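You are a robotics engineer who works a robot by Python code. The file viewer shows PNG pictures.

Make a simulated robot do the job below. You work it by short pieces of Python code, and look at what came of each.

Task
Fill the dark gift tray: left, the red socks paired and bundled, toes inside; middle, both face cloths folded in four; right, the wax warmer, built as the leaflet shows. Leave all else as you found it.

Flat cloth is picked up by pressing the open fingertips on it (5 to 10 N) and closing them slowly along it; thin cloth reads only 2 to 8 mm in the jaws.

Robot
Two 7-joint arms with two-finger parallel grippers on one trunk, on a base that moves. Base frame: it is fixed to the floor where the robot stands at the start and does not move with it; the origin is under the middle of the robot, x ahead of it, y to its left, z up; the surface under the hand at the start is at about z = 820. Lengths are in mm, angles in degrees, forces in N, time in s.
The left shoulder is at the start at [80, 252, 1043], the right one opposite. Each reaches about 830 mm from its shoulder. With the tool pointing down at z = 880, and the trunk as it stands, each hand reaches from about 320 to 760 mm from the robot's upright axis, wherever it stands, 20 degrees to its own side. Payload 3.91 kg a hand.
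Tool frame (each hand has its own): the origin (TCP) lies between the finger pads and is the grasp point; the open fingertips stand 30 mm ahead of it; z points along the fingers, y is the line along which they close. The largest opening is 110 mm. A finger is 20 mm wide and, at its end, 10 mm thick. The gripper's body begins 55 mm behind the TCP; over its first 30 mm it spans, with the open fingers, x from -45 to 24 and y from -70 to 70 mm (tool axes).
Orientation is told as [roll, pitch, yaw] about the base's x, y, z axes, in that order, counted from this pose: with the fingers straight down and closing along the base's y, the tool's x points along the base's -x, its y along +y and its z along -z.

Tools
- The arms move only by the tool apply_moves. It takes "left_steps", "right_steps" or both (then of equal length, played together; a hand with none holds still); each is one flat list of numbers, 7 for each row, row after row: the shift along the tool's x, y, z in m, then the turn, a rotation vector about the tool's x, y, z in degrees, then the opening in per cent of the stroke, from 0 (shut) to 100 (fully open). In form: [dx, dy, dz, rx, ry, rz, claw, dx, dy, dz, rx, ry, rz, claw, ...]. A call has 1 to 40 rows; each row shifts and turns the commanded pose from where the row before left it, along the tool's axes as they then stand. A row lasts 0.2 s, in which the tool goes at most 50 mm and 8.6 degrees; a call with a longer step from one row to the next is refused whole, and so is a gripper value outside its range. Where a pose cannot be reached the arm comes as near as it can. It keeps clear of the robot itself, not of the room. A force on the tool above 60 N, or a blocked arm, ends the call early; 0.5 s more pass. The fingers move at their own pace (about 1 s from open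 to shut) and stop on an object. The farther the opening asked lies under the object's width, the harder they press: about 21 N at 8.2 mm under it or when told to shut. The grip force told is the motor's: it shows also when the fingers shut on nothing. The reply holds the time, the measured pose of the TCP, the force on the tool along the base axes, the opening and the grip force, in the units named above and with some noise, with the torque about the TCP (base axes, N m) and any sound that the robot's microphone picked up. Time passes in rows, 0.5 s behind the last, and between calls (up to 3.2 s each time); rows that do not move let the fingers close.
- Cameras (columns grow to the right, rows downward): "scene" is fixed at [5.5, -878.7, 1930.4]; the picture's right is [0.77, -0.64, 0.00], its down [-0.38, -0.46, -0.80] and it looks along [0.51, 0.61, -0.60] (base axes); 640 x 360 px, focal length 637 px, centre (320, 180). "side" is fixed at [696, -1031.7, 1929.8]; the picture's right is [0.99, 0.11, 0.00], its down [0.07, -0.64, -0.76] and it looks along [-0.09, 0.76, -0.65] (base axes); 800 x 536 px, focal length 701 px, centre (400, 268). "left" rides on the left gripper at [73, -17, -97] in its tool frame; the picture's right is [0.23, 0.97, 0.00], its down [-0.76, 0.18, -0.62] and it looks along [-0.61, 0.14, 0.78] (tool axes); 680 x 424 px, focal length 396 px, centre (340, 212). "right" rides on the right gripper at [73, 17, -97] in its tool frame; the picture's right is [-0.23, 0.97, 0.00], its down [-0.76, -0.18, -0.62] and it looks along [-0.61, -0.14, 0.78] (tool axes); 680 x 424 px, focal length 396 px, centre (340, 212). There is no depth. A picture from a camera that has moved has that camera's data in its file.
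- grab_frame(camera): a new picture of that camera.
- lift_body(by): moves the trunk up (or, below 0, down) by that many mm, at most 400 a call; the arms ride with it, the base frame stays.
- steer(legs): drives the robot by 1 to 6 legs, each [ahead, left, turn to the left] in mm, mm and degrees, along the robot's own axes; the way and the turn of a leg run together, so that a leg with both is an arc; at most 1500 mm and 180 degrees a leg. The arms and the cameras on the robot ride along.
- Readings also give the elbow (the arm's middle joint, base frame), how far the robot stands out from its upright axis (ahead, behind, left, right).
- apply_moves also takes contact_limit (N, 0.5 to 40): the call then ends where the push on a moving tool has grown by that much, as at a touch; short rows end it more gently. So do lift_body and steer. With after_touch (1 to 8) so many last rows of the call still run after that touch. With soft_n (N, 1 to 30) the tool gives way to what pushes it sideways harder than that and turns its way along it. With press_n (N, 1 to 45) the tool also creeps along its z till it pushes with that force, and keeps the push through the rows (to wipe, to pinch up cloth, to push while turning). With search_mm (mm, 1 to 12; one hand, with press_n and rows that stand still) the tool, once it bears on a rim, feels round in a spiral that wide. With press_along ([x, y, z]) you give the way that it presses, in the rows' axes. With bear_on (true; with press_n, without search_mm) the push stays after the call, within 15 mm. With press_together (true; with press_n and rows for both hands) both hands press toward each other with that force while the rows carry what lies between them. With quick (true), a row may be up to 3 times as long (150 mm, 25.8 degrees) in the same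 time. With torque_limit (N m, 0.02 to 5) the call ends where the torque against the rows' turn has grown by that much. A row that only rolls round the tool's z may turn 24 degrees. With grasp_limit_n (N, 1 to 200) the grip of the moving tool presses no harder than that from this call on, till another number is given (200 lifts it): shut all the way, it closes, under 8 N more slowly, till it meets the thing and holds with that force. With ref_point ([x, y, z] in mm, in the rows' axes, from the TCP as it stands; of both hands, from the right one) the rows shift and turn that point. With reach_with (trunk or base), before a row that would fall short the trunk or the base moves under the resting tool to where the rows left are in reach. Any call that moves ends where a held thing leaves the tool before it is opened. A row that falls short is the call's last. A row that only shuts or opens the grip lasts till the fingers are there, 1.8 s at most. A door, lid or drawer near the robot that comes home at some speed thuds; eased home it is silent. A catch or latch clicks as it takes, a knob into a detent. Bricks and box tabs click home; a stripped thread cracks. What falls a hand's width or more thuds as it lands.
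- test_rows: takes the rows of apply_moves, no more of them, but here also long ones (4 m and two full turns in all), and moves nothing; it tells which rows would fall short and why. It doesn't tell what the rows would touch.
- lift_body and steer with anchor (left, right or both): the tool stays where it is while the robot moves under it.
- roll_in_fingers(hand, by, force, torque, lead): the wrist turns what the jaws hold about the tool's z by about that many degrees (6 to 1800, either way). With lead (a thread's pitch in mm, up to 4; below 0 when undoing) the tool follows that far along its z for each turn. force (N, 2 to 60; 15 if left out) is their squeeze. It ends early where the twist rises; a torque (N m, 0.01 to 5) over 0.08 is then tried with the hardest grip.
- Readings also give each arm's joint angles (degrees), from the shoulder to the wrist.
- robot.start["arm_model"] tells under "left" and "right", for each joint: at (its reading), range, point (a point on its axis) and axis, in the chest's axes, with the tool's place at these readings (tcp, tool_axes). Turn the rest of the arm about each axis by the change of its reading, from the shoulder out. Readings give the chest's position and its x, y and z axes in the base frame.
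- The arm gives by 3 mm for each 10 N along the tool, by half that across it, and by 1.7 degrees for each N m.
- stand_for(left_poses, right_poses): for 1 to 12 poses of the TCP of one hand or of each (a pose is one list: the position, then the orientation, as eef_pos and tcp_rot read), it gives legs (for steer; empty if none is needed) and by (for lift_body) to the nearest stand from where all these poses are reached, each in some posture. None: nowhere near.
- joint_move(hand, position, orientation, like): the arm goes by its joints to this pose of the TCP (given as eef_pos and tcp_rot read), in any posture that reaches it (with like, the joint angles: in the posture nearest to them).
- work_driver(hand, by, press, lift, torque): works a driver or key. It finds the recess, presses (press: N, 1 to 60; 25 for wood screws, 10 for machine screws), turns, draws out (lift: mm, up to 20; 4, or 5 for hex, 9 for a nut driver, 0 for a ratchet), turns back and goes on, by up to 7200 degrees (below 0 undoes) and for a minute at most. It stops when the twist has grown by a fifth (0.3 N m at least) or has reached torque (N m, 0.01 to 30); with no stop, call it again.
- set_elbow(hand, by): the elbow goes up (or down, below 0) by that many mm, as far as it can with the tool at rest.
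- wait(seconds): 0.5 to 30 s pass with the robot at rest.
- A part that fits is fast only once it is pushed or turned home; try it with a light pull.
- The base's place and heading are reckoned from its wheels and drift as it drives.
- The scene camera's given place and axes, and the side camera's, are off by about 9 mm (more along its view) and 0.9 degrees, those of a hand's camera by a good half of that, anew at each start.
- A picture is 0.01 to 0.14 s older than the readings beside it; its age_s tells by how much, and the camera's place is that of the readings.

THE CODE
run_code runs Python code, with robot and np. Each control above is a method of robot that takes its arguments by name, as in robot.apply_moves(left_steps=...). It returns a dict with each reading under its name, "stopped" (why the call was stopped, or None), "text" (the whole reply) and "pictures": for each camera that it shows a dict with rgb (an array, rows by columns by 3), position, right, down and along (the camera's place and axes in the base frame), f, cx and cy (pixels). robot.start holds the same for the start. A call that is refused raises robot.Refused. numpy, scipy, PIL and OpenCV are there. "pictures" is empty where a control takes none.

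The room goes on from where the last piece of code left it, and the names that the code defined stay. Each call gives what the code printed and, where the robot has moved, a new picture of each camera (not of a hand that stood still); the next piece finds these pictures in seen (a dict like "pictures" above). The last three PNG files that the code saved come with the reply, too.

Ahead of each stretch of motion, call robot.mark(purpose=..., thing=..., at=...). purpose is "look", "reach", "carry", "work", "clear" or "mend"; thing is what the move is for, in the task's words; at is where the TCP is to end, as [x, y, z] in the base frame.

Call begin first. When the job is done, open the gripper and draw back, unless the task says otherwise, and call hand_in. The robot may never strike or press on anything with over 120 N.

Request:
begin()

```text
The code runs in /workdir/runs/start0.
clock: 0.0
left_eef_pos: [427.9, 45.0, 1077.6]
left_tcp_rot: [0.1, -0.4, -0.3]
left_contact_force: [0.0, 0.0, 0.0]
left_wrist_torque: [0.0, 0.0, 0.0]
left_finger_gap: 110.1
left_grip_force: 0.1
left_joint angles: [153.8, 20.3, -87.0, 99.0, -59.8, 98.4, -98.6]
left_elbow: [356.8, 339.0, 1208.3]
right_eef_pos: [327.8, -280.1, 980.6]
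right_tcp_rot: [0.3, -0.1, 0.5]
right_contact_force: [0.0, 0.0, 0.0]
right_wrist_torque: [0.0, 0.0, 0.0]
right_finger_gap: 110.1
right_grip_force: 0.1
right_joint angles: [126.5, 68.7, -63.3, 139.3, 114.0, -107.6, 74.2]
right_elbow: [224.8, -552.1, 1064.9]
trunk travel left (down, up): [-305.0, 210.0]
robot x, y, heading: [3.1, -0.8, 0.1]
stands out: [470.0, 320.0, 400.0, 620.0]
chest position: [63.2, -0.1, 1054.1]
chest axes: [[0.8352, 0.0, -0.5499], [0.0, 1.0, 0.0], [0.5499, 0.0, 0.8352]]
at 0 s; pictures: scene, right, left, side
```

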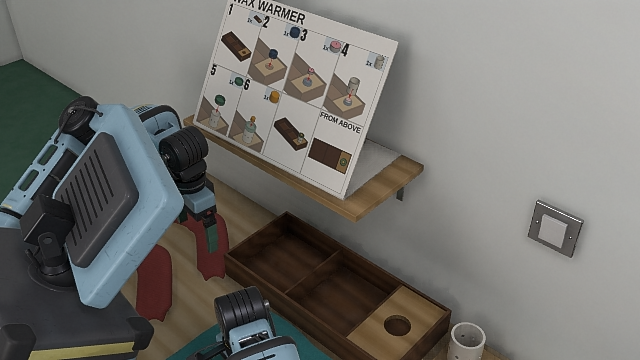

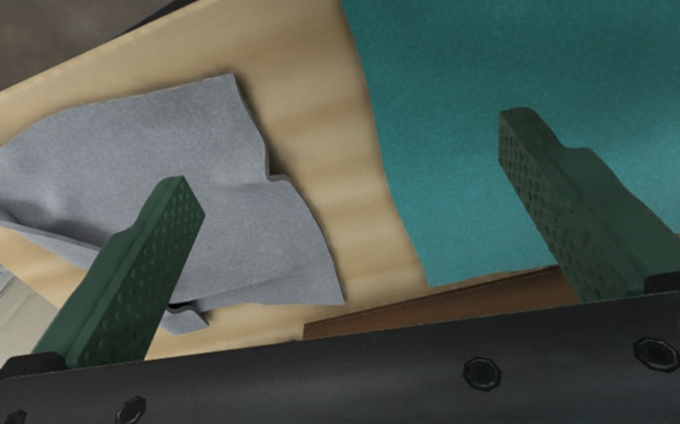

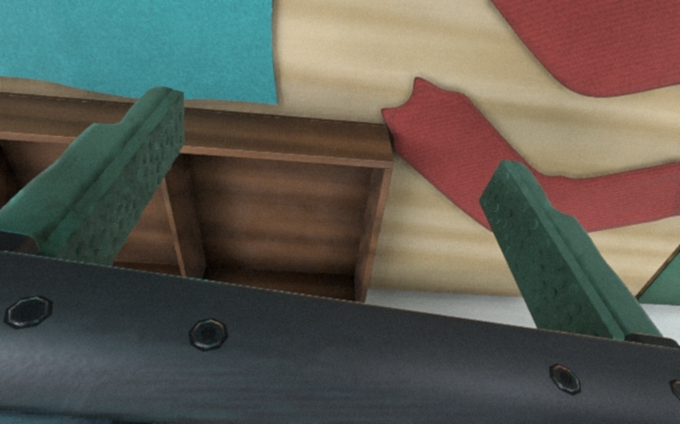

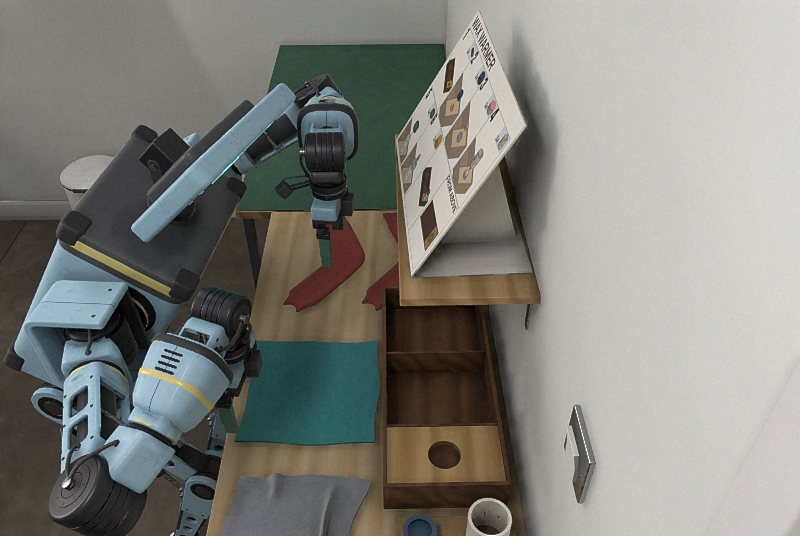

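```python
from PIL import Image
import cv2, json
print(robot.start.keys())
P=robot.start['pictures']
for k,v in P.items():
    print(k,{a:(b if a!='rgb' else b.shape) for a,b in v.items()})
print(robot.start['arm_model'])
print(robot.start['text'])
def crop(p,box,s,name):
    im=Image.fromarray(p['rgb'] if isinstance(p,dict) else p).crop(box)
    im=im.resize((int(im.width*s),int(im.height*s)),Image.LANCZOS); im.save(name)
crop(P['scene'],(180,0,420,210),5,'a.png')
crop(P['side'],(380,0,550,300),4,'b.png')
crop(P['side'],(200,190,560,536),3,'c.png')
print([m for m in dir(robot) if not m.startswith('_')])
```

```text
dict_keys(['stopped', 'text', 'clock', 'left_eef_pos', 'left_tcp_rot', 'left_contact_force', 'left_wrist_torque', 'left_finger_gap', 'left_grip_force', 'left_joint angles', 'left_elbow', 'right_eef_pos', 'right_tcp_rot', 'right_contact_force', 'right_wrist_torque', 'right_finger_gap', 'right_grip_force', 'right_joint angles', 'right_elbow', 'trunk travel left (down, up)', 'robot x, y, heading', 'stands out', 'chest position', 'chest axes', 'pictures', 'arm_model'])
scene {'position': array([   5.5, -878.7, 1930.4]), 'right': array([ 0.77 , -0.638,  0.   ]), 'down': array([-0.3842, -0.4637, -0.7984]), 'along': array([ 0.5094,  0.6148, -0.6021]), 'f': 637.0, 'cx': 320.0, 'cy': 180.0, 'age_s': 0.095, 'rgb': (360, 640, 3)}
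right {'position': array([ 253.5, -264.3, 1077.8]), 'right': array([0.2191, 0.9757, 0.0049]), 'down': array([ 0.7625, -0.1743,  0.6231]), 'along': array([ 0.6089, -0.1328, -0.7821]), 'f': 396.4, 'cx': 340.0, 'cy': 212.0, 'age_s': 0.09, 'rgb': (424, 680, 3)}
left {'position': array([ 351.5,   29.6, 1174.4]), 'right': array([-2.229e-01,  9.748e-01,  1.000e-04]), 'down': array([0.7587, 0.1734, 0.6279]), 'along': array([ 0.6121,  0.14  , -0.7783]), 'f': 396.4, 'cx': 340.0, 'cy': 212.0, 'age_s': 0.083, 'rgb': (424, 680, 3)}
side {'position': array([  696. , -1031.7,  1929.8]), 'right': array([0.9936, 0.1126, 0.    ]), 'down': array([ 0.0729, -0.6428, -0.7626]), 'along': array([-0.0859,  0.7577, -0.6469]), 'f': 700.9, 'cx': 400.0, 'cy': 268.0, 'age_s': 0.094, 'rgb': (536, 800, 3)}
{'left': {'at': [153.79, 20.3, -86.96, 98.95, -59.82, 98.4, -98.63], 'range': [[-66.0, 170.0], [-23.0, 147.0], [-147.0, 147.0], [2.0, 144.0], [-164.0, 164.0], [-115.0, 115.0], [-172.0, 172.0]], 'point': [[20.0, 182.0, 0.0], [20.0, 252.0, 0.0], [61.4, 286.6, 84.0], [161.0, 339.4, 290.1], [177.7, 249.0, 336.2], [186.0, 44.5, 377.8], [216.5, 44.6, 332.1]], 'axis': [[0.0, -1.0, 0.0], [-0.8972, 0.0, 0.4416], [-0.4142, -0.347, -0.8415], [0.9041, -0.0498, -0.4245], [-0.0396, 0.9791, -0.1993], [0.8224, 0.1453, 0.5501], [-0.5557, -0.0025, 0.8314]], 'slides': [False, False, False, False, False, False, False], 'tcp': [291.5, 45.0, 219.8], 'tool_axes': [[-0.8314, 0.0049, -0.5557], [0.0027, 1.0, 0.0048], [0.5557, 0.0025, -0.8314]]}, 'right': {'at': [126.47, 68.71, -63.27, 139.31, 114.02, -107.57, 74.24], 'range': [[-66.0, 170.0], [-23.0, 147.0], [-147.0, 147.0], [2.0, 144.0], [-164.0, 164.0], [-115.0, 115.0], [-172.0, 172.0]], 'point': [[20.0, -182.0, 0.0], [20.0, -252.0, 0.0], [49.2, -345.0, 21.6], [129.2, -552.3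, 97.5], [148.1, -473.0, 160.0], [156.5, -281.2, 242.5], [186.9, -280.9, 196.6]], 'axis': [[0.0, -1.0, 0.0], [0.5944, 0.0, -0.8041], [0.292, -0.9317, 0.2159], [-0.8679, -0.1633, 0.4691], [0.0405, 0.9179, 0.3946], [0.8055, -0.2637, 0.5307], [0.5514, 0.0055, -0.8342]], 'slides': [False, False, False, False, False, False, False], 'tcp': [261.3, -280.2, 84.0], 'tool_axes': [[-0.8342, -0.0081, -0.5514], [-0.0098, 1.0, 0.0001], [0.5514, 0.0055, -0.8342]]}}
clock: 0.0
left_eef_pos: [427.9, 45.0, 1077.6]
left_tcp_rot: [0.1, -0.4, -0.3]
left_contact_force: [0.0, 0.0, 0.0]
left_wrist_torque: [0.0, 0.0, 0.0]
left_finger_gap: 110.1
left_grip_force: 0.1
left_joint angles: [153.8, 20.3, -87.0, 99.0, -59.8, 98.4, -98.6]
left_elbow: [356.8, 339.0, 1208.3]
right_eef_pos: [327.8, -280.1, 980.6]
right_tcp_rot: [0.3, -0.1, 0.5]
right_contact_force: [0.0, 0.0, 0.0]
right_wrist_torque: [0.0, 0.0, 0.0]
right_finger_gap: 110.1
right_grip_force: 0.1
right_joint angles: [126.5, 68.7, -63.3, 139.3, 114.0, -107.6, 74.2]
right_elbow: [224.8, -552.1, 1064.9]
trunk travel left (down, up): [-305.0, 210.0]
robot x, y, heading: [3.1, -0.8, 0.1]
stands out: [470.0, 320.0, 400.0, 620.0]
chest position: [63.2, -0.1, 1054.1]
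chest axes: [[0.8352, 0.0, -0.5499], [0.0, 1.0, 0.0], [0.5499, 0.0, 0.8352]]
['Refused', 'start']
at 0 s; pictures: a.png, b.png, c.png
```

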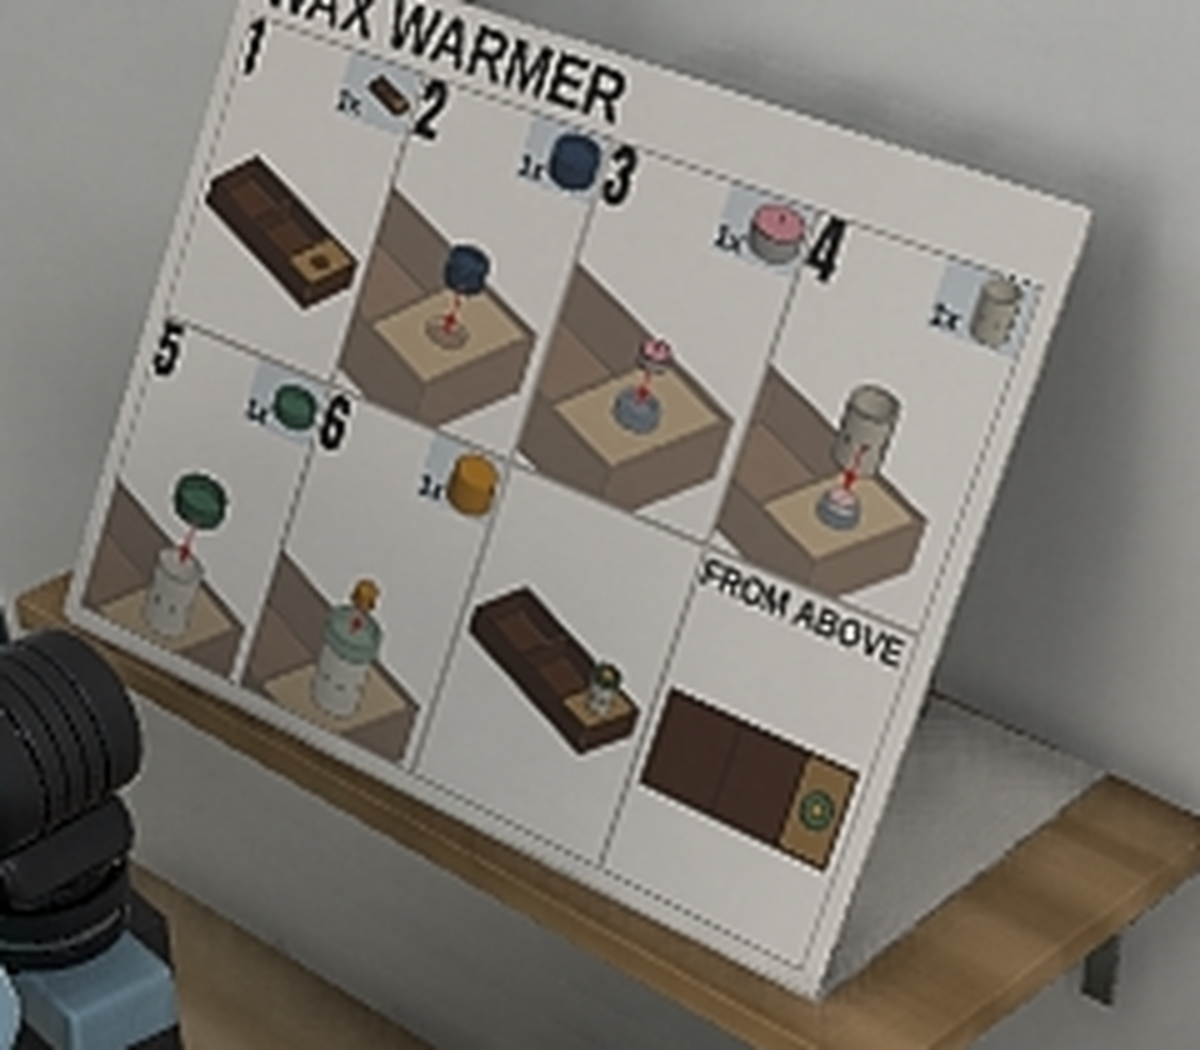

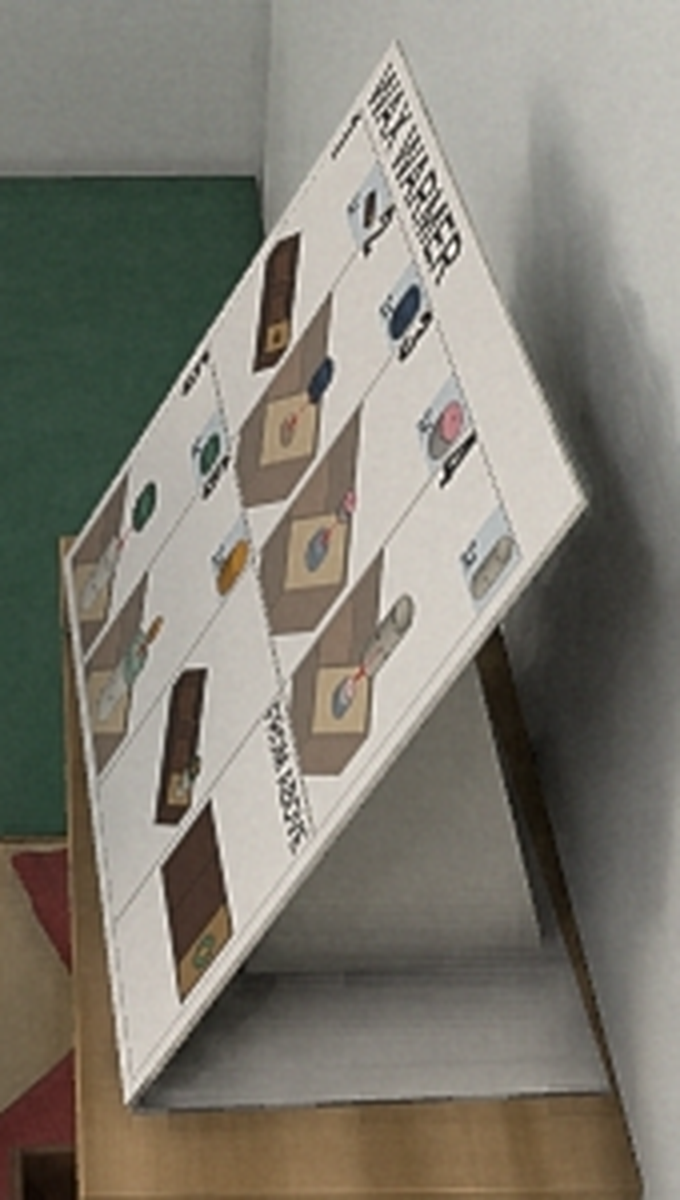

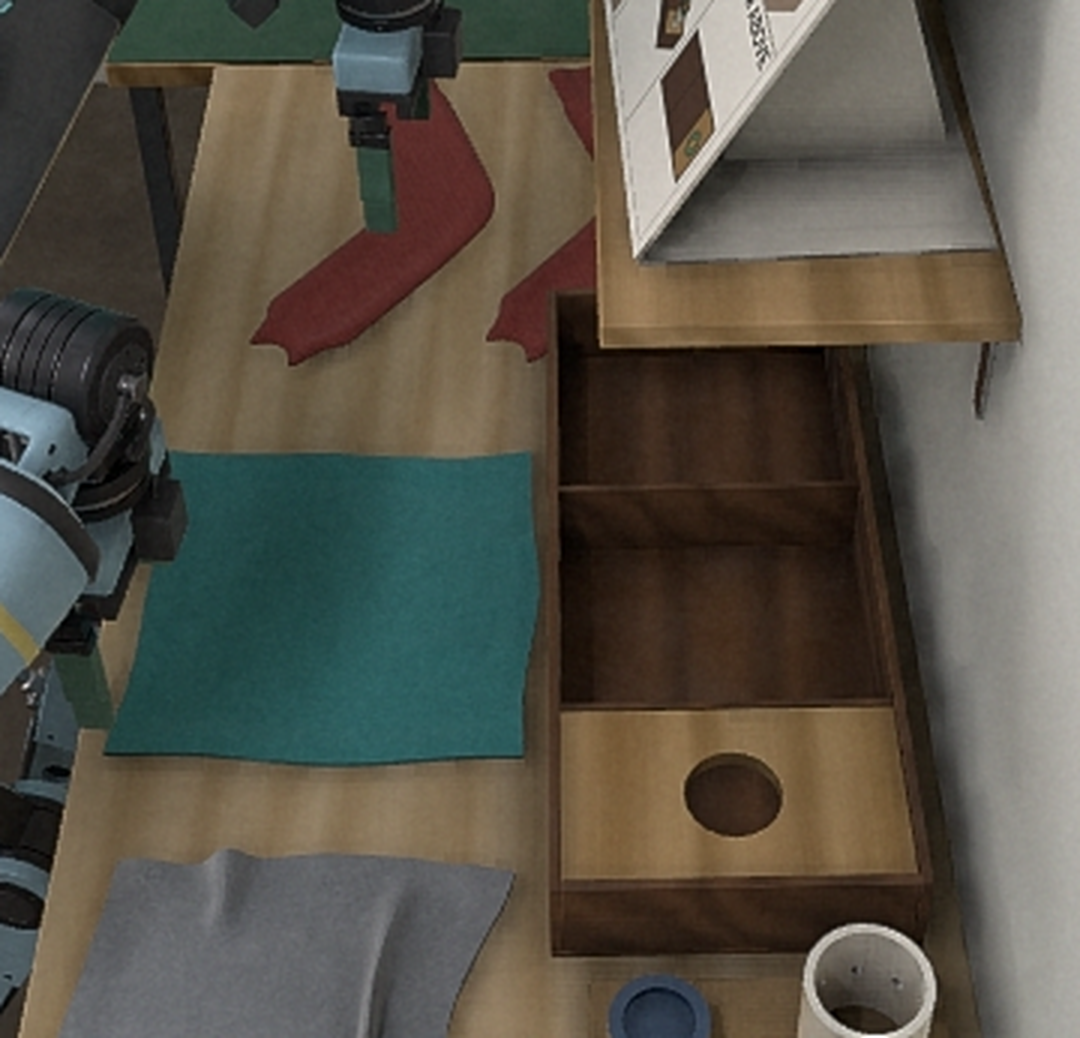

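```python
from scipy.spatial.transform import Rotation as Rot
from PIL import ImageDraw
def ray(p,u,v):
    d=np.array(p['along'])+np.array(p['right'])*(u-p['cx'])/p['f']+np.array(p['down'])*(v-p['cy'])/p['f']
    return np.array(p['position'],float),d/np.linalg.norm(d)
def hit(p,u,v,z=820):
    o,d=ray(p,u,v); return o+d*(z-o[2])/d[2]
def proj(p,X):
    X=np.asarray(X,float)-np.array(p['position']); w=X@np.array(p['along'])
    return np.stack([p['cx']+p['f']*(X@np.array(p['right']))/w,p['cy']+p['f']*(X@np.array(p['down']))/w],-1)
def tri(*obs):
    A=np.zeros((3,3));b=np.zeros(3)
    for p,u,v in obs:
        o,d=ray(p,u,v);M=np.eye(3)-np.outer(d,d);A+=M;b+=M@o
    X=np.linalg.solve(A,b)
    return X,[np.round(proj(p,X)-[u,v],1) for p,u,v in obs]
def top(p,xr,yr,z=820,s=1.5,name='top.png',grid=50,gain=1.0):
    # picture: up = +x, left = +y
    W=int((yr[1]-yr[0])*s);H=int((xr[1]-xr[0])*s)
    ys=yr[1]-np.arange(W)/s; xs=xr[1]-np.arange(H)/s
    Y,X=np.meshgrid(ys,xs); Pt=np.stack([X,Y,np.full_like(X,z)],-1)
    uv=proj(p,Pt).astype(np.float32)
    w=(Pt-np.array(p['position']))@np.array(p['along']); uv[w<=0]=-100
    im=cv2.remap(p['rgb'],uv[...,0],uv[...,1],cv2.INTER_CUBIC)
    im=np.clip(im.astype(float)*gain,0,255).astype(np.uint8)
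    I=Image.fromarray(im);D=ImageDraw.Draw(I,'RGBA')
    if grid:
        for x in range(int(np.ceil(xr[0]/grid)*grid),int(xr[1])+1,grid):
            r=(xr[1]-x)*s;D.line([(0,r),(W,r)],fill=(255,255,0,70));D.text((2,r),str(x),fill=(255,255,0,255))
        for y in range(int(np.ceil(yr[0]/grid)*grid),int(yr[1])+1,grid):
            c=(yr[1]-y)*s;D.line([(c,0),(c,H)],fill=(255,255,0,70));D.text((c+2,2),str(y),fill=(255,255,0,255))
    if name: I.save(name)
    return I
def grab(cam,n=1):
    ps=[robot.grab_frame(camera=cam)['pictures'][cam] for i in range(n)]
    p=dict(ps[-1]);p['rgb']=np.mean([q['rgb'].astype(float) for q in ps],0).round().astype(np.uint8);return p
S0={c:grab(c,4) for c in ['scene','side','left','right']}
top(S0['side'],(250,950),(-600,700),s=1.2,name='a.png')
top(S0['scene'],(250,950),(-600,700),s=1.2,name='b.png')
A=top(S0['left'],(250,950),(-800,700),s=1.1,name=None);B=top(S0['right'],(250,950),(-800,700),s=1.1,name=None)
C=Image.new('RGB',(A.width,A.height*2));C.paste(A,(0,0));C.paste(B,(0,A.height));C.save('c.png')
print(robot.grab_frame(camera='side')['text'])
```

```text
taken
at 0 s; pictures: a.png, b.png, c.png
```

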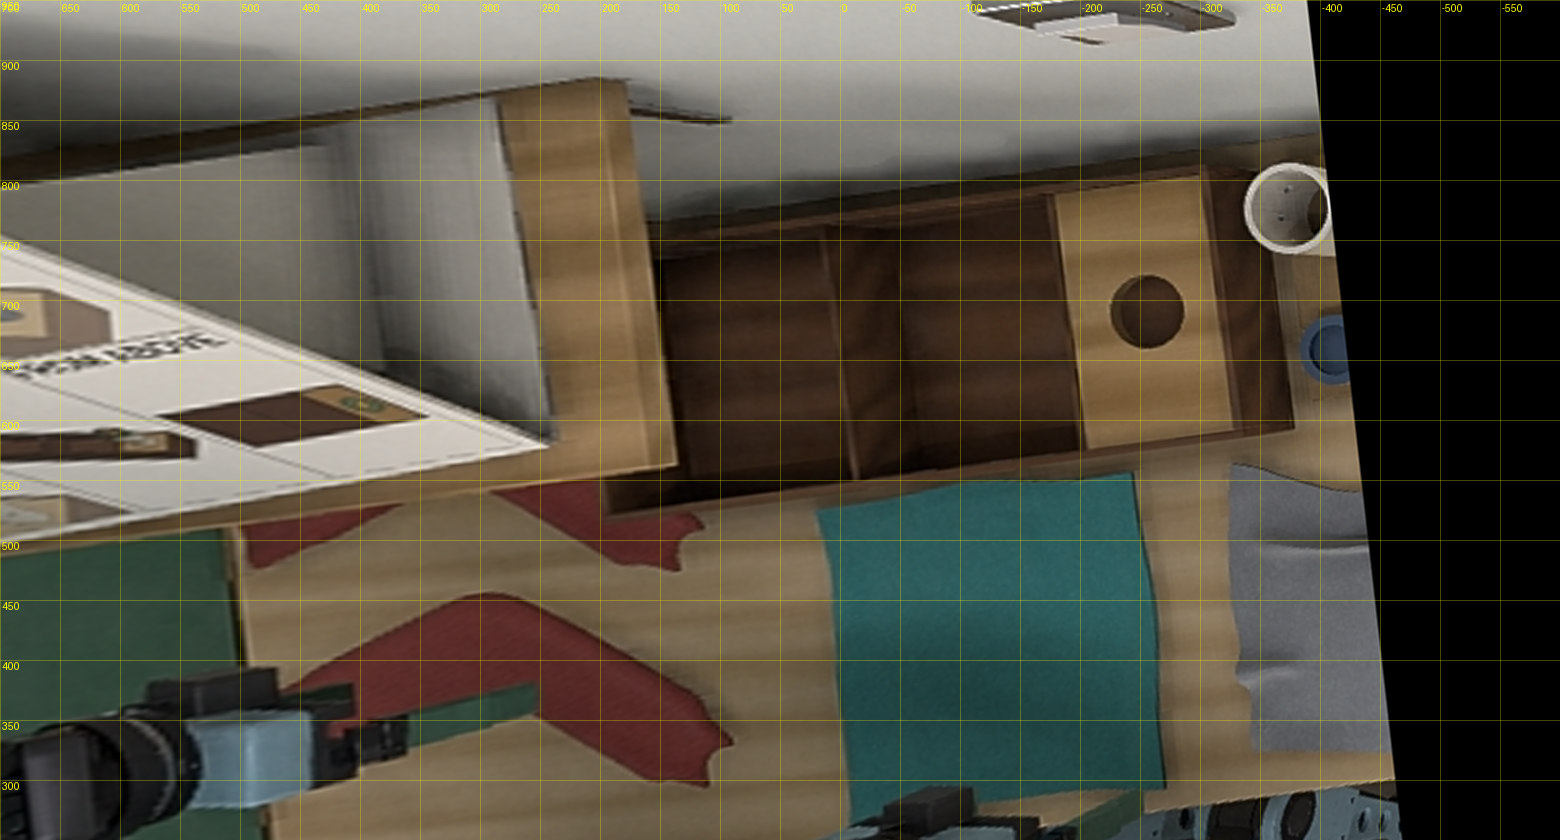

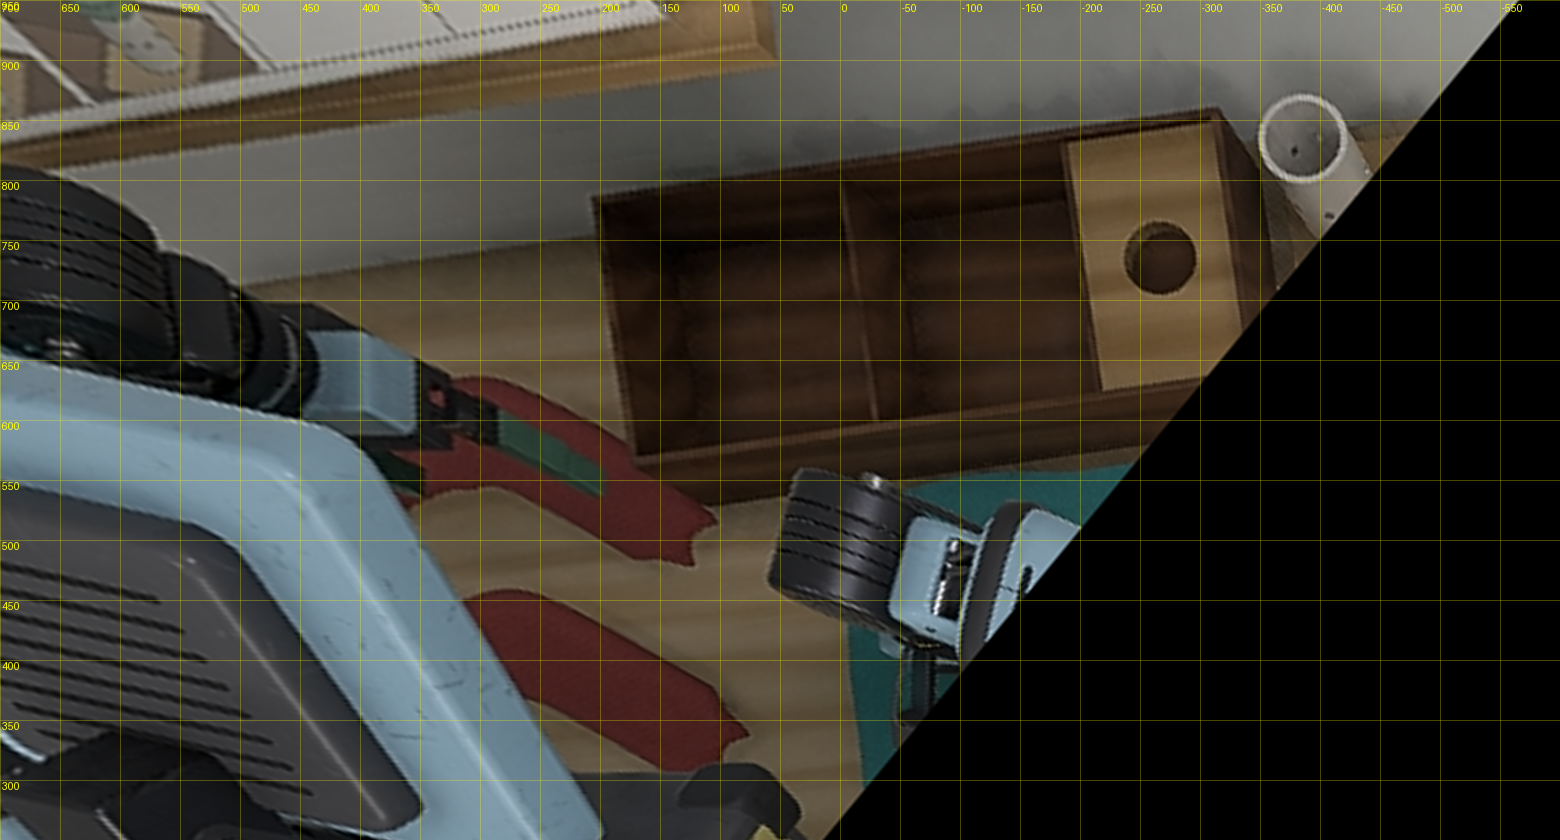

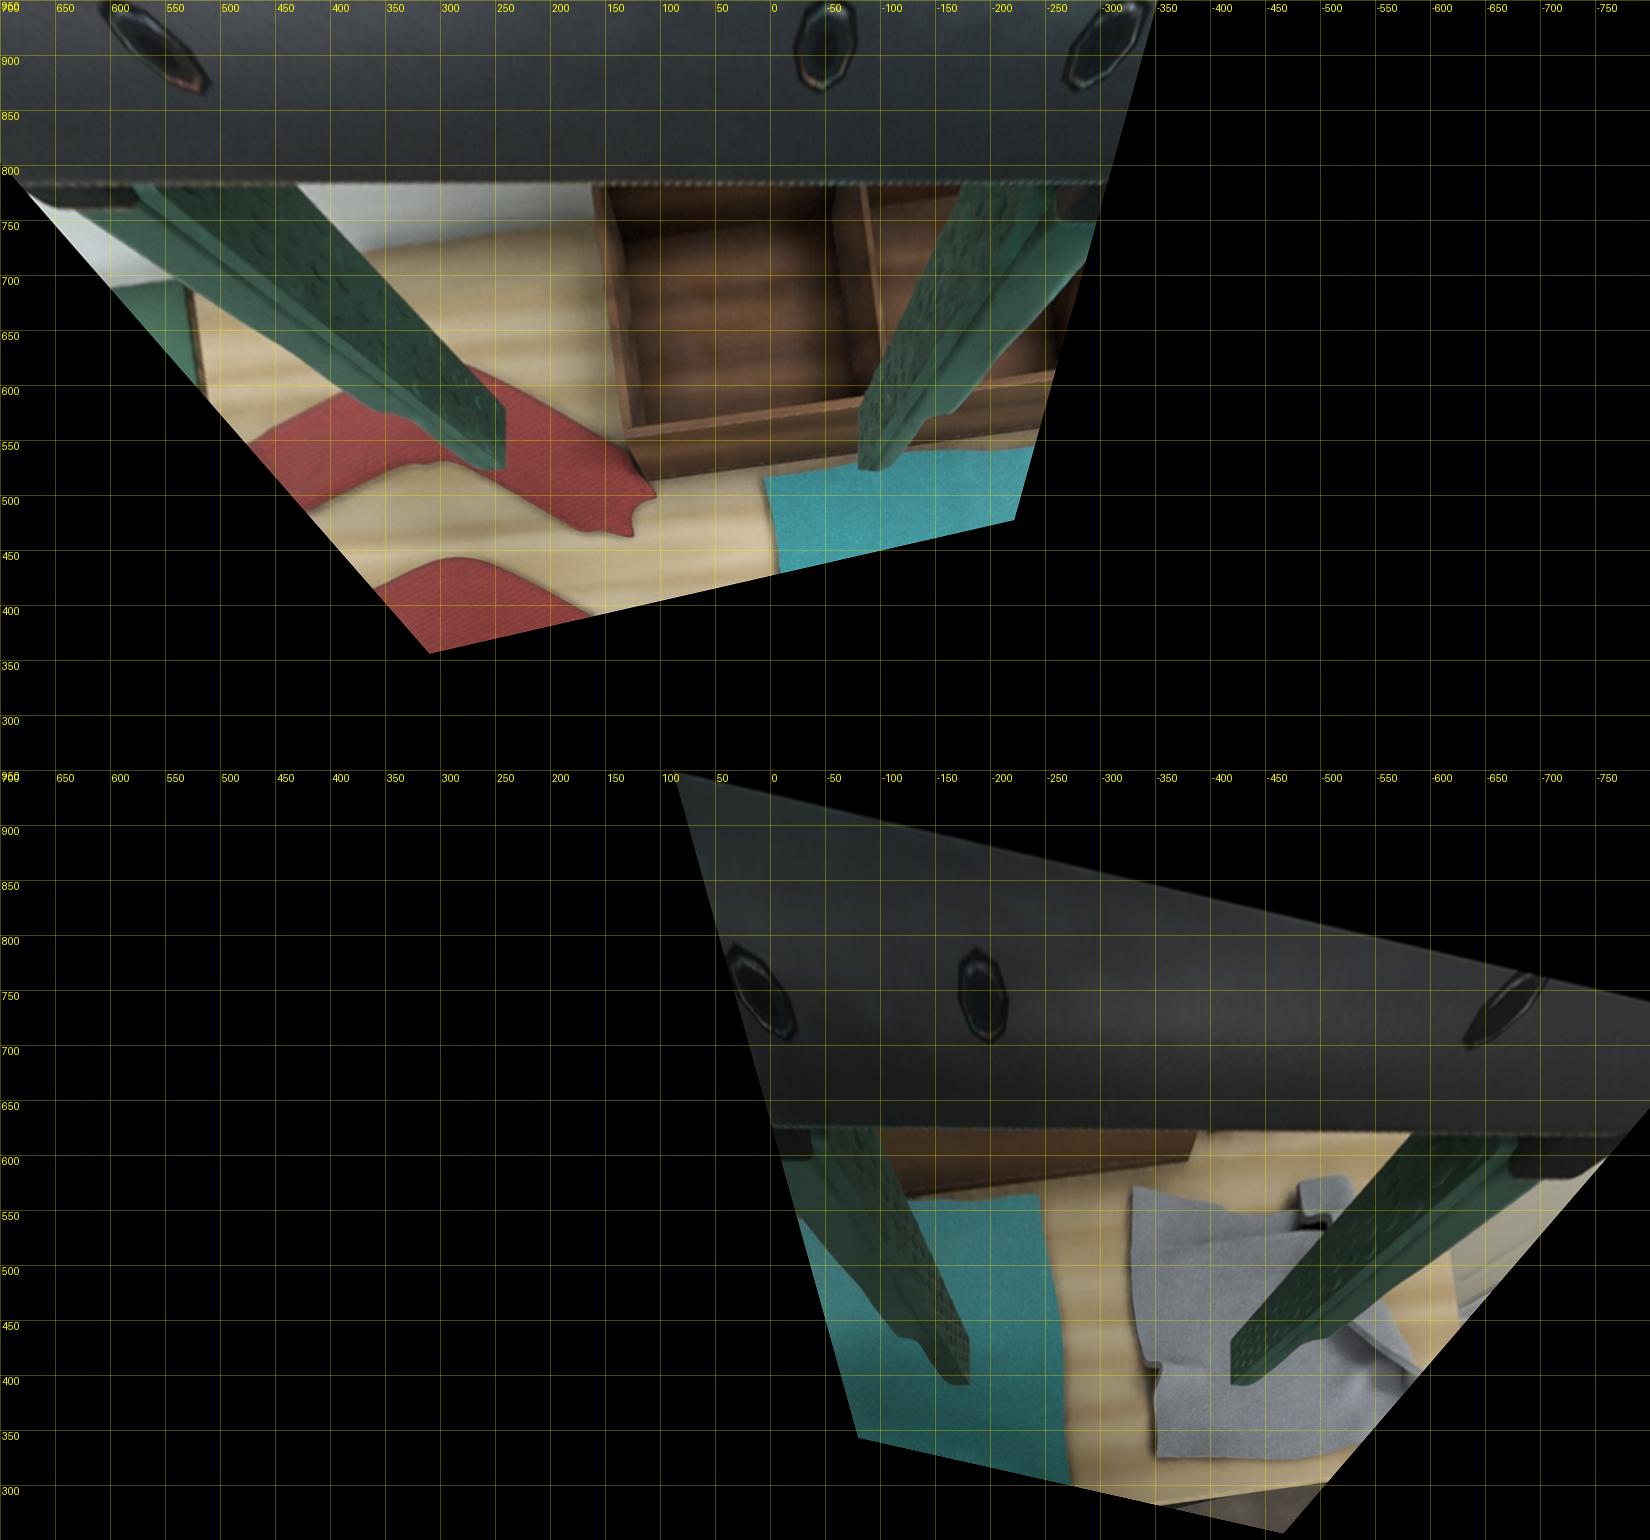

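```python
def zoom(p,box,s,name,step=20,gain=1.0):
    a=np.clip(p['rgb'].astype(float)*gain,0,255).astype(np.uint8)
    im=Image.fromarray(a).crop(box); im=im.resize((int(im.width*s),int(im.height*s)),Image.BICUBIC)
    D=ImageDraw.Draw(im,'RGBA')
    if step:
        for u in range(int(np.ceil(box[0]/step)*step),box[2],step):
            c=(u+0.5-box[0])*s;D.line([(c,0),(c,im.height)],fill=(255,255,0,50));D.text((c+2,2),str(u),fill=(255,255,0,255))
        for v in range(int(np.ceil(box[1]/step)*step),box[3],step):
            r=(v+0.5-box[1])*s;D.line([(0,r),(im.width,r)],fill=(255,255,0,50));D.text((2,r+1),str(v),fill=(255,255,0,255))
    if name: im.save(name)
    return im
zoom(S0['scene'],(170,100,500,360),5,'a.png',gain=1.4)
zoom(S0['side'],(340,250,560,536),5,'b.png',gain=1.4)
zoom(S0['side'],(220,120,440,340),5,'c.png',gain=1.4)
```

```text
at 0 s; pictures: a.png, b.png, c.png
```

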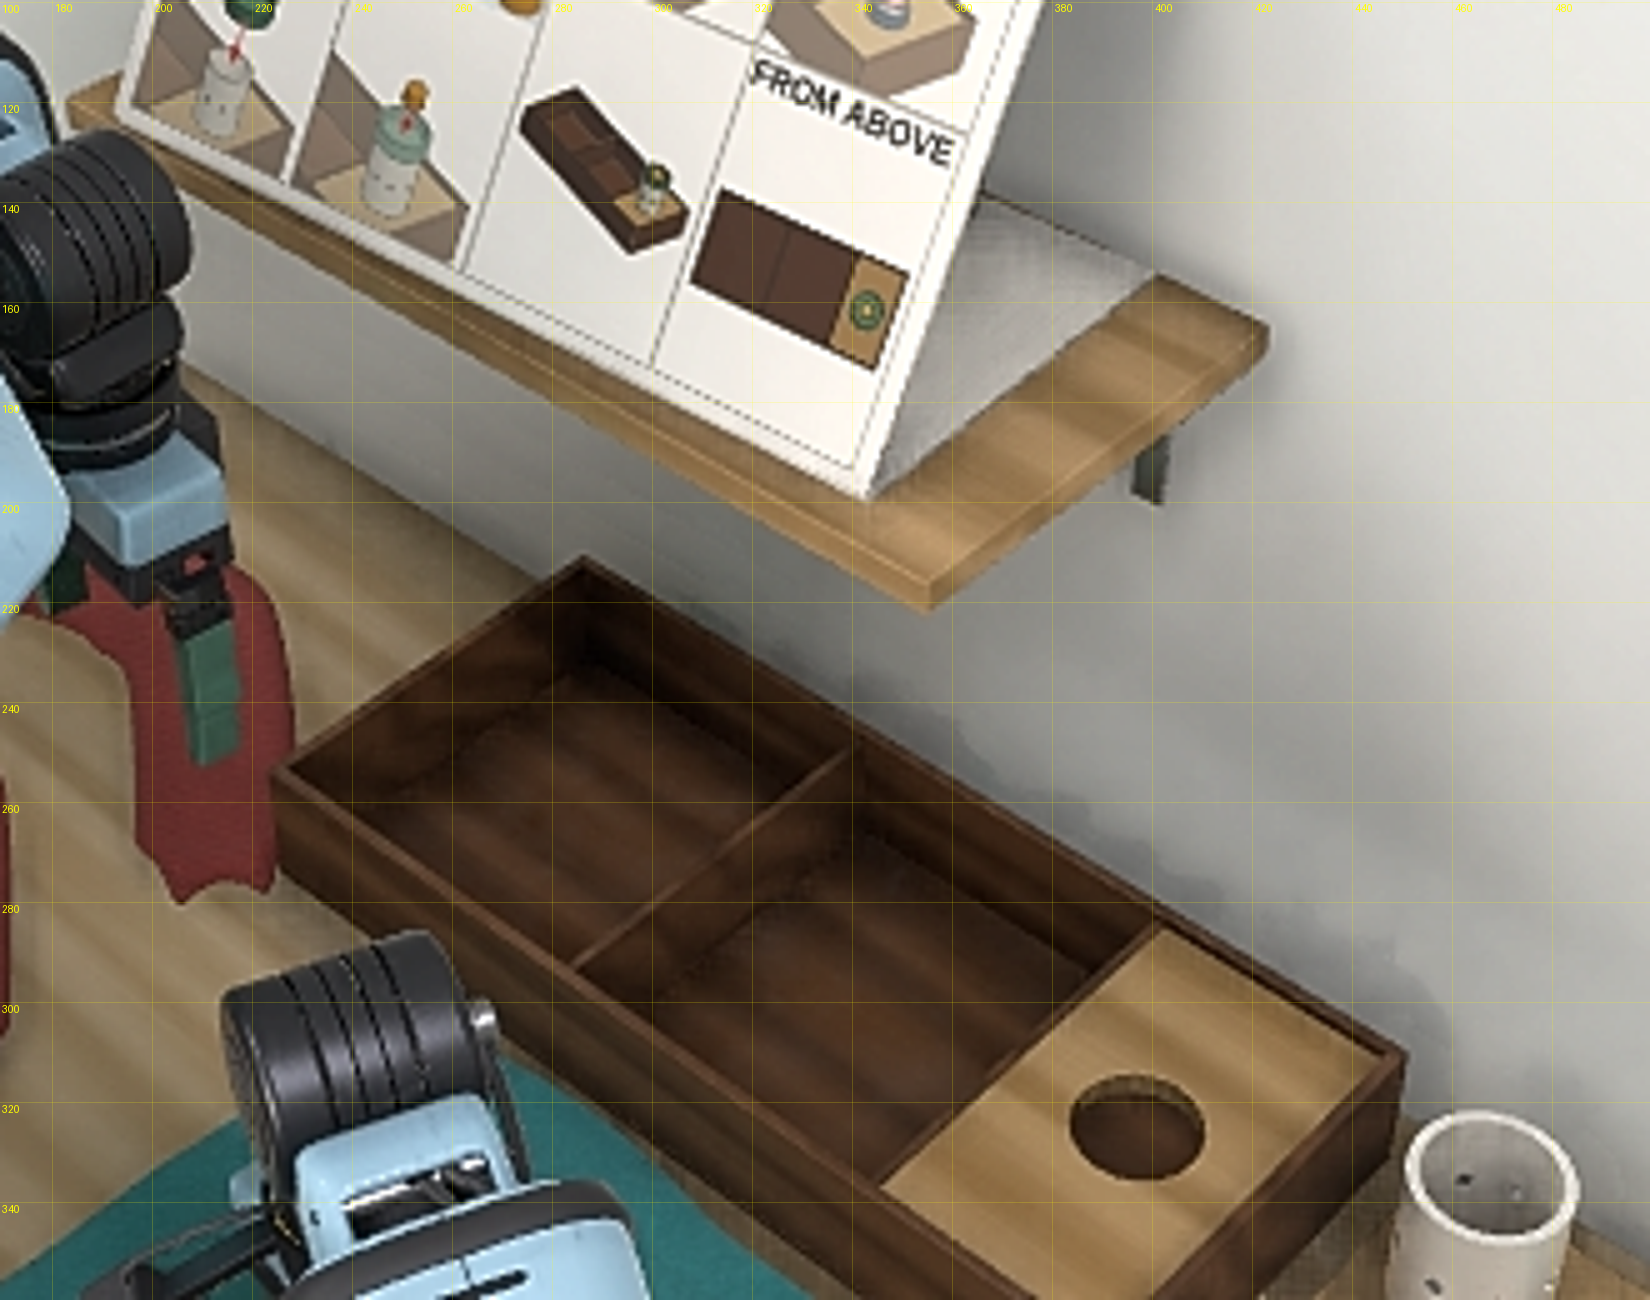

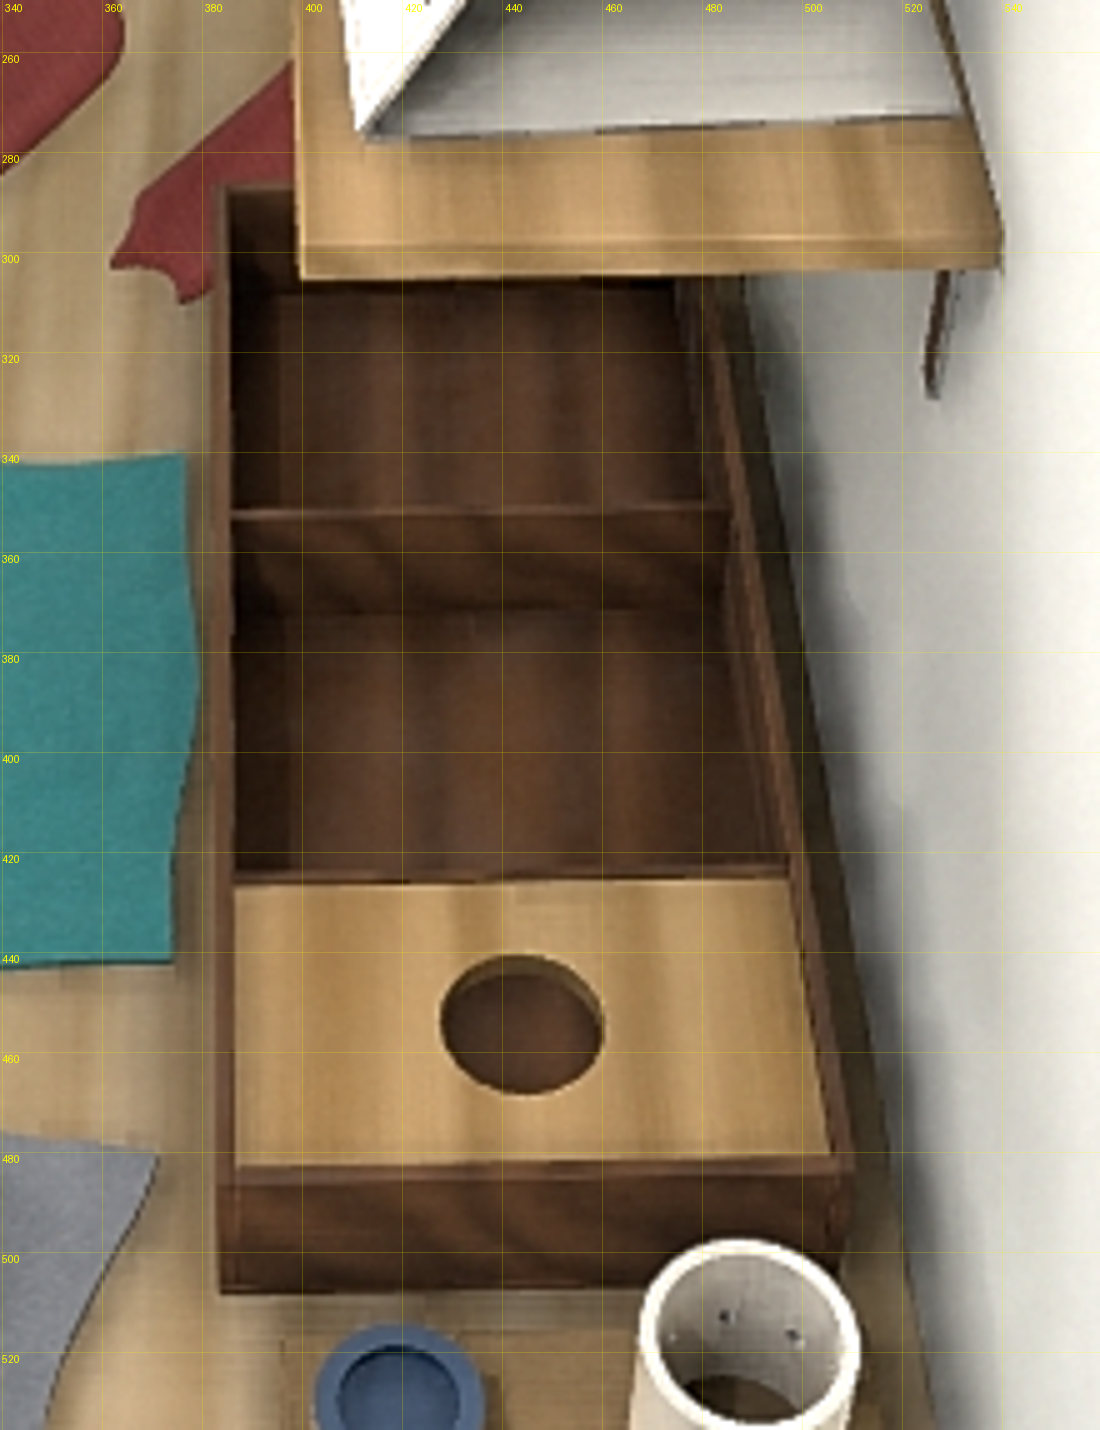

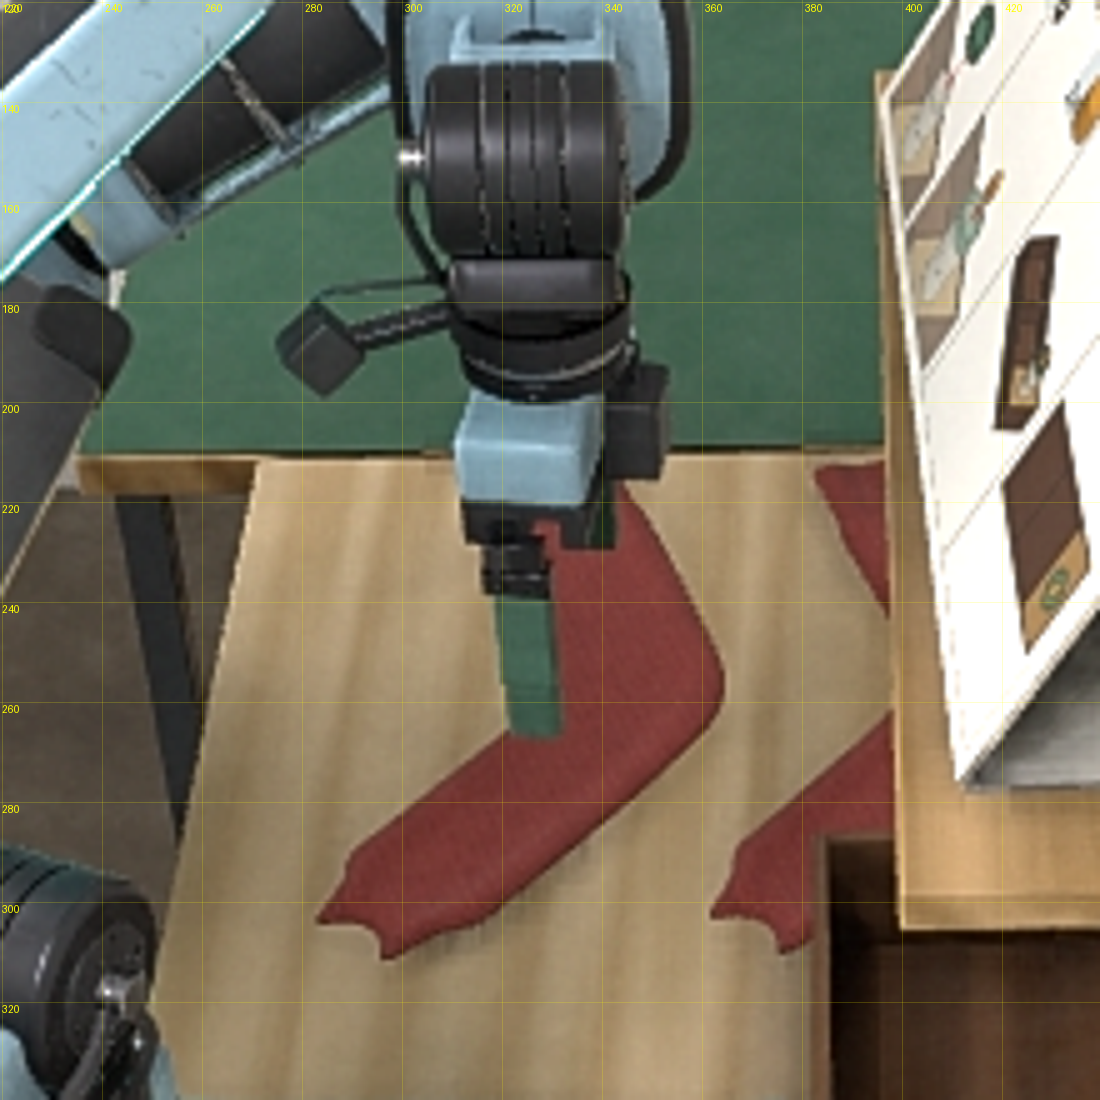

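```python
sc,sd,l0,r0=S0['scene'],S0['side'],S0['left'],S0['right']
def zs(x,y): return (170+x/5-.5,100+y/5-.5)
def zd(x,y): return (340+x/5-.5,250+y/5-.5)
def zc(x,y): return (220+x/5-.5,120+y/5-.5)
pts={'shelf FR bot':(zs(930,611),zd(301,279)),'shelf FR top':(zs(930,585),zd(301,245)),'shelf BR top':(zs(1270,325),zd(1003,233)),
'shelf FL top':(zs(65,101),zc(875,71)),'tray FL top':(zs(270,768),zd(219,185)),'tray BR top':(zs(1409,1055),zd(855,1170)),
'hole':(zs(1137,1127),zd(522,1024)),'insert FL':(zs(880,1187),zd(236,886)),'insert BL':(zs(1163,928),zd(786,880)),'div F':(zs(570,968),zd(232,515)),'div B':(zs(852,745),zd(727,510)),
'shade top':(zs(1492,1177),zd(749,1342)),'toeB1':(zs(180,905),zd(110,267)),'toeB2':(zs(270,893),zd(180,304)),'leaf BR':(zs(865,498),zd(363,138)),'ltip':(zs(220,763),zc(537,736))}
for k,(a,b) in pts.items():
    X,e=tri((sc,*a),(sd,*b));print(k,X.round(0),e)
print('leaf TR',tri((sc,398,42),(sd,526.5,125)))
print(tri((sd,*zd(219,185)),(l0,393,160)))
print(tri((sd,*zd(110,267)),(l0,416,77)))
print(tri((sd,*zd(185,453)),(l0,278,103)))
print(tri((sd,*zd(172,962)),(r0,430,287)))
```

```text
shelf FR bot [ 607. -252. 1186.] [array([-0.4, -1.1]), array([-0.3,  1.2])]
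shelf FR top [ 606. -251. 1199.] [array([-0.5, -1.5]), array([-0.4,  1.7])]
shelf BR top [ 821. -216. 1194.] [array([-0.3, -1.1]), array([-0.3,  1.4])]
shelf FL top [ 539.  242. 1197.] [array([-0.7, -3. ]), array([-0.6,  3.2])]
tray FL top [529. 110. 893.] [array([-0.4, -1.5]), array([-0.4,  1.5])]
tray BR top [ 806. -351.  891.] [array([-0.1, -0.2]), array([-0.1,  0.3])]
hole [ 691. -303.  888.] [array([-0. , -0.1]), array([-0. ,  0.1])]
insert FL [ 584. -261.  893.] [array([-0.1, -0.4]), array([-0.1,  0.4])]
insert BL [ 782. -229.  885.] [array([-0. , -0.1]), array([-0. ,  0.1])]
div F [560. -84. 894.] [array([-0.3, -0.8]), array([-0.2,  0.9])]
div B [757. -46. 881.] [array([-0.2, -0.6]), array([-0.2,  0.6])]
shade top [ 771. -424.  905.] [array([0.3, 0.7]), array([ 0.2, -0.9])]
toeB1 [476. 118. 830.] [array([-0.5, -1.6]), array([-0.4,  1.6])]
toeB2 [512.  94. 833.] [array([-0.5, -1.5]), array([-0.4,  1.6])]
leaf BR [ 620. -200. 1200.] [array([-0.4, -1.4]), array([-0.4,  1.6])]
ltip [ 437.  -20. 1049.] [array([-0.8, -2.5]), array([-0.7,  2.6])]
leaf TR (array([ 770.27722748, -167.60709717, 1457.30104174]), [array([-0.5, -2.9]), array([-0.8,  3.6])])
(array([522.66330367, 119.1716911 , 881.85782405]), [array([-2.4,  2.4]), array([3.5, 8. ])])
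(array([469.17355153, 129.88220295, 818.27970447]), [array([-2.5,  1.7]), array([2. , 7.4])])
(array([520.12769381,  10.89154855, 823.97269733]), [array([-2.9,  1.8]), array([2.7, 7.8])])
(array([ 558.03619631, -244.54385681,  824.80395577]), [array([ 0.4, -0.9]), array([-1.7, -0.9])])
at 0 s; pictures: none, as the robot has not moved
```

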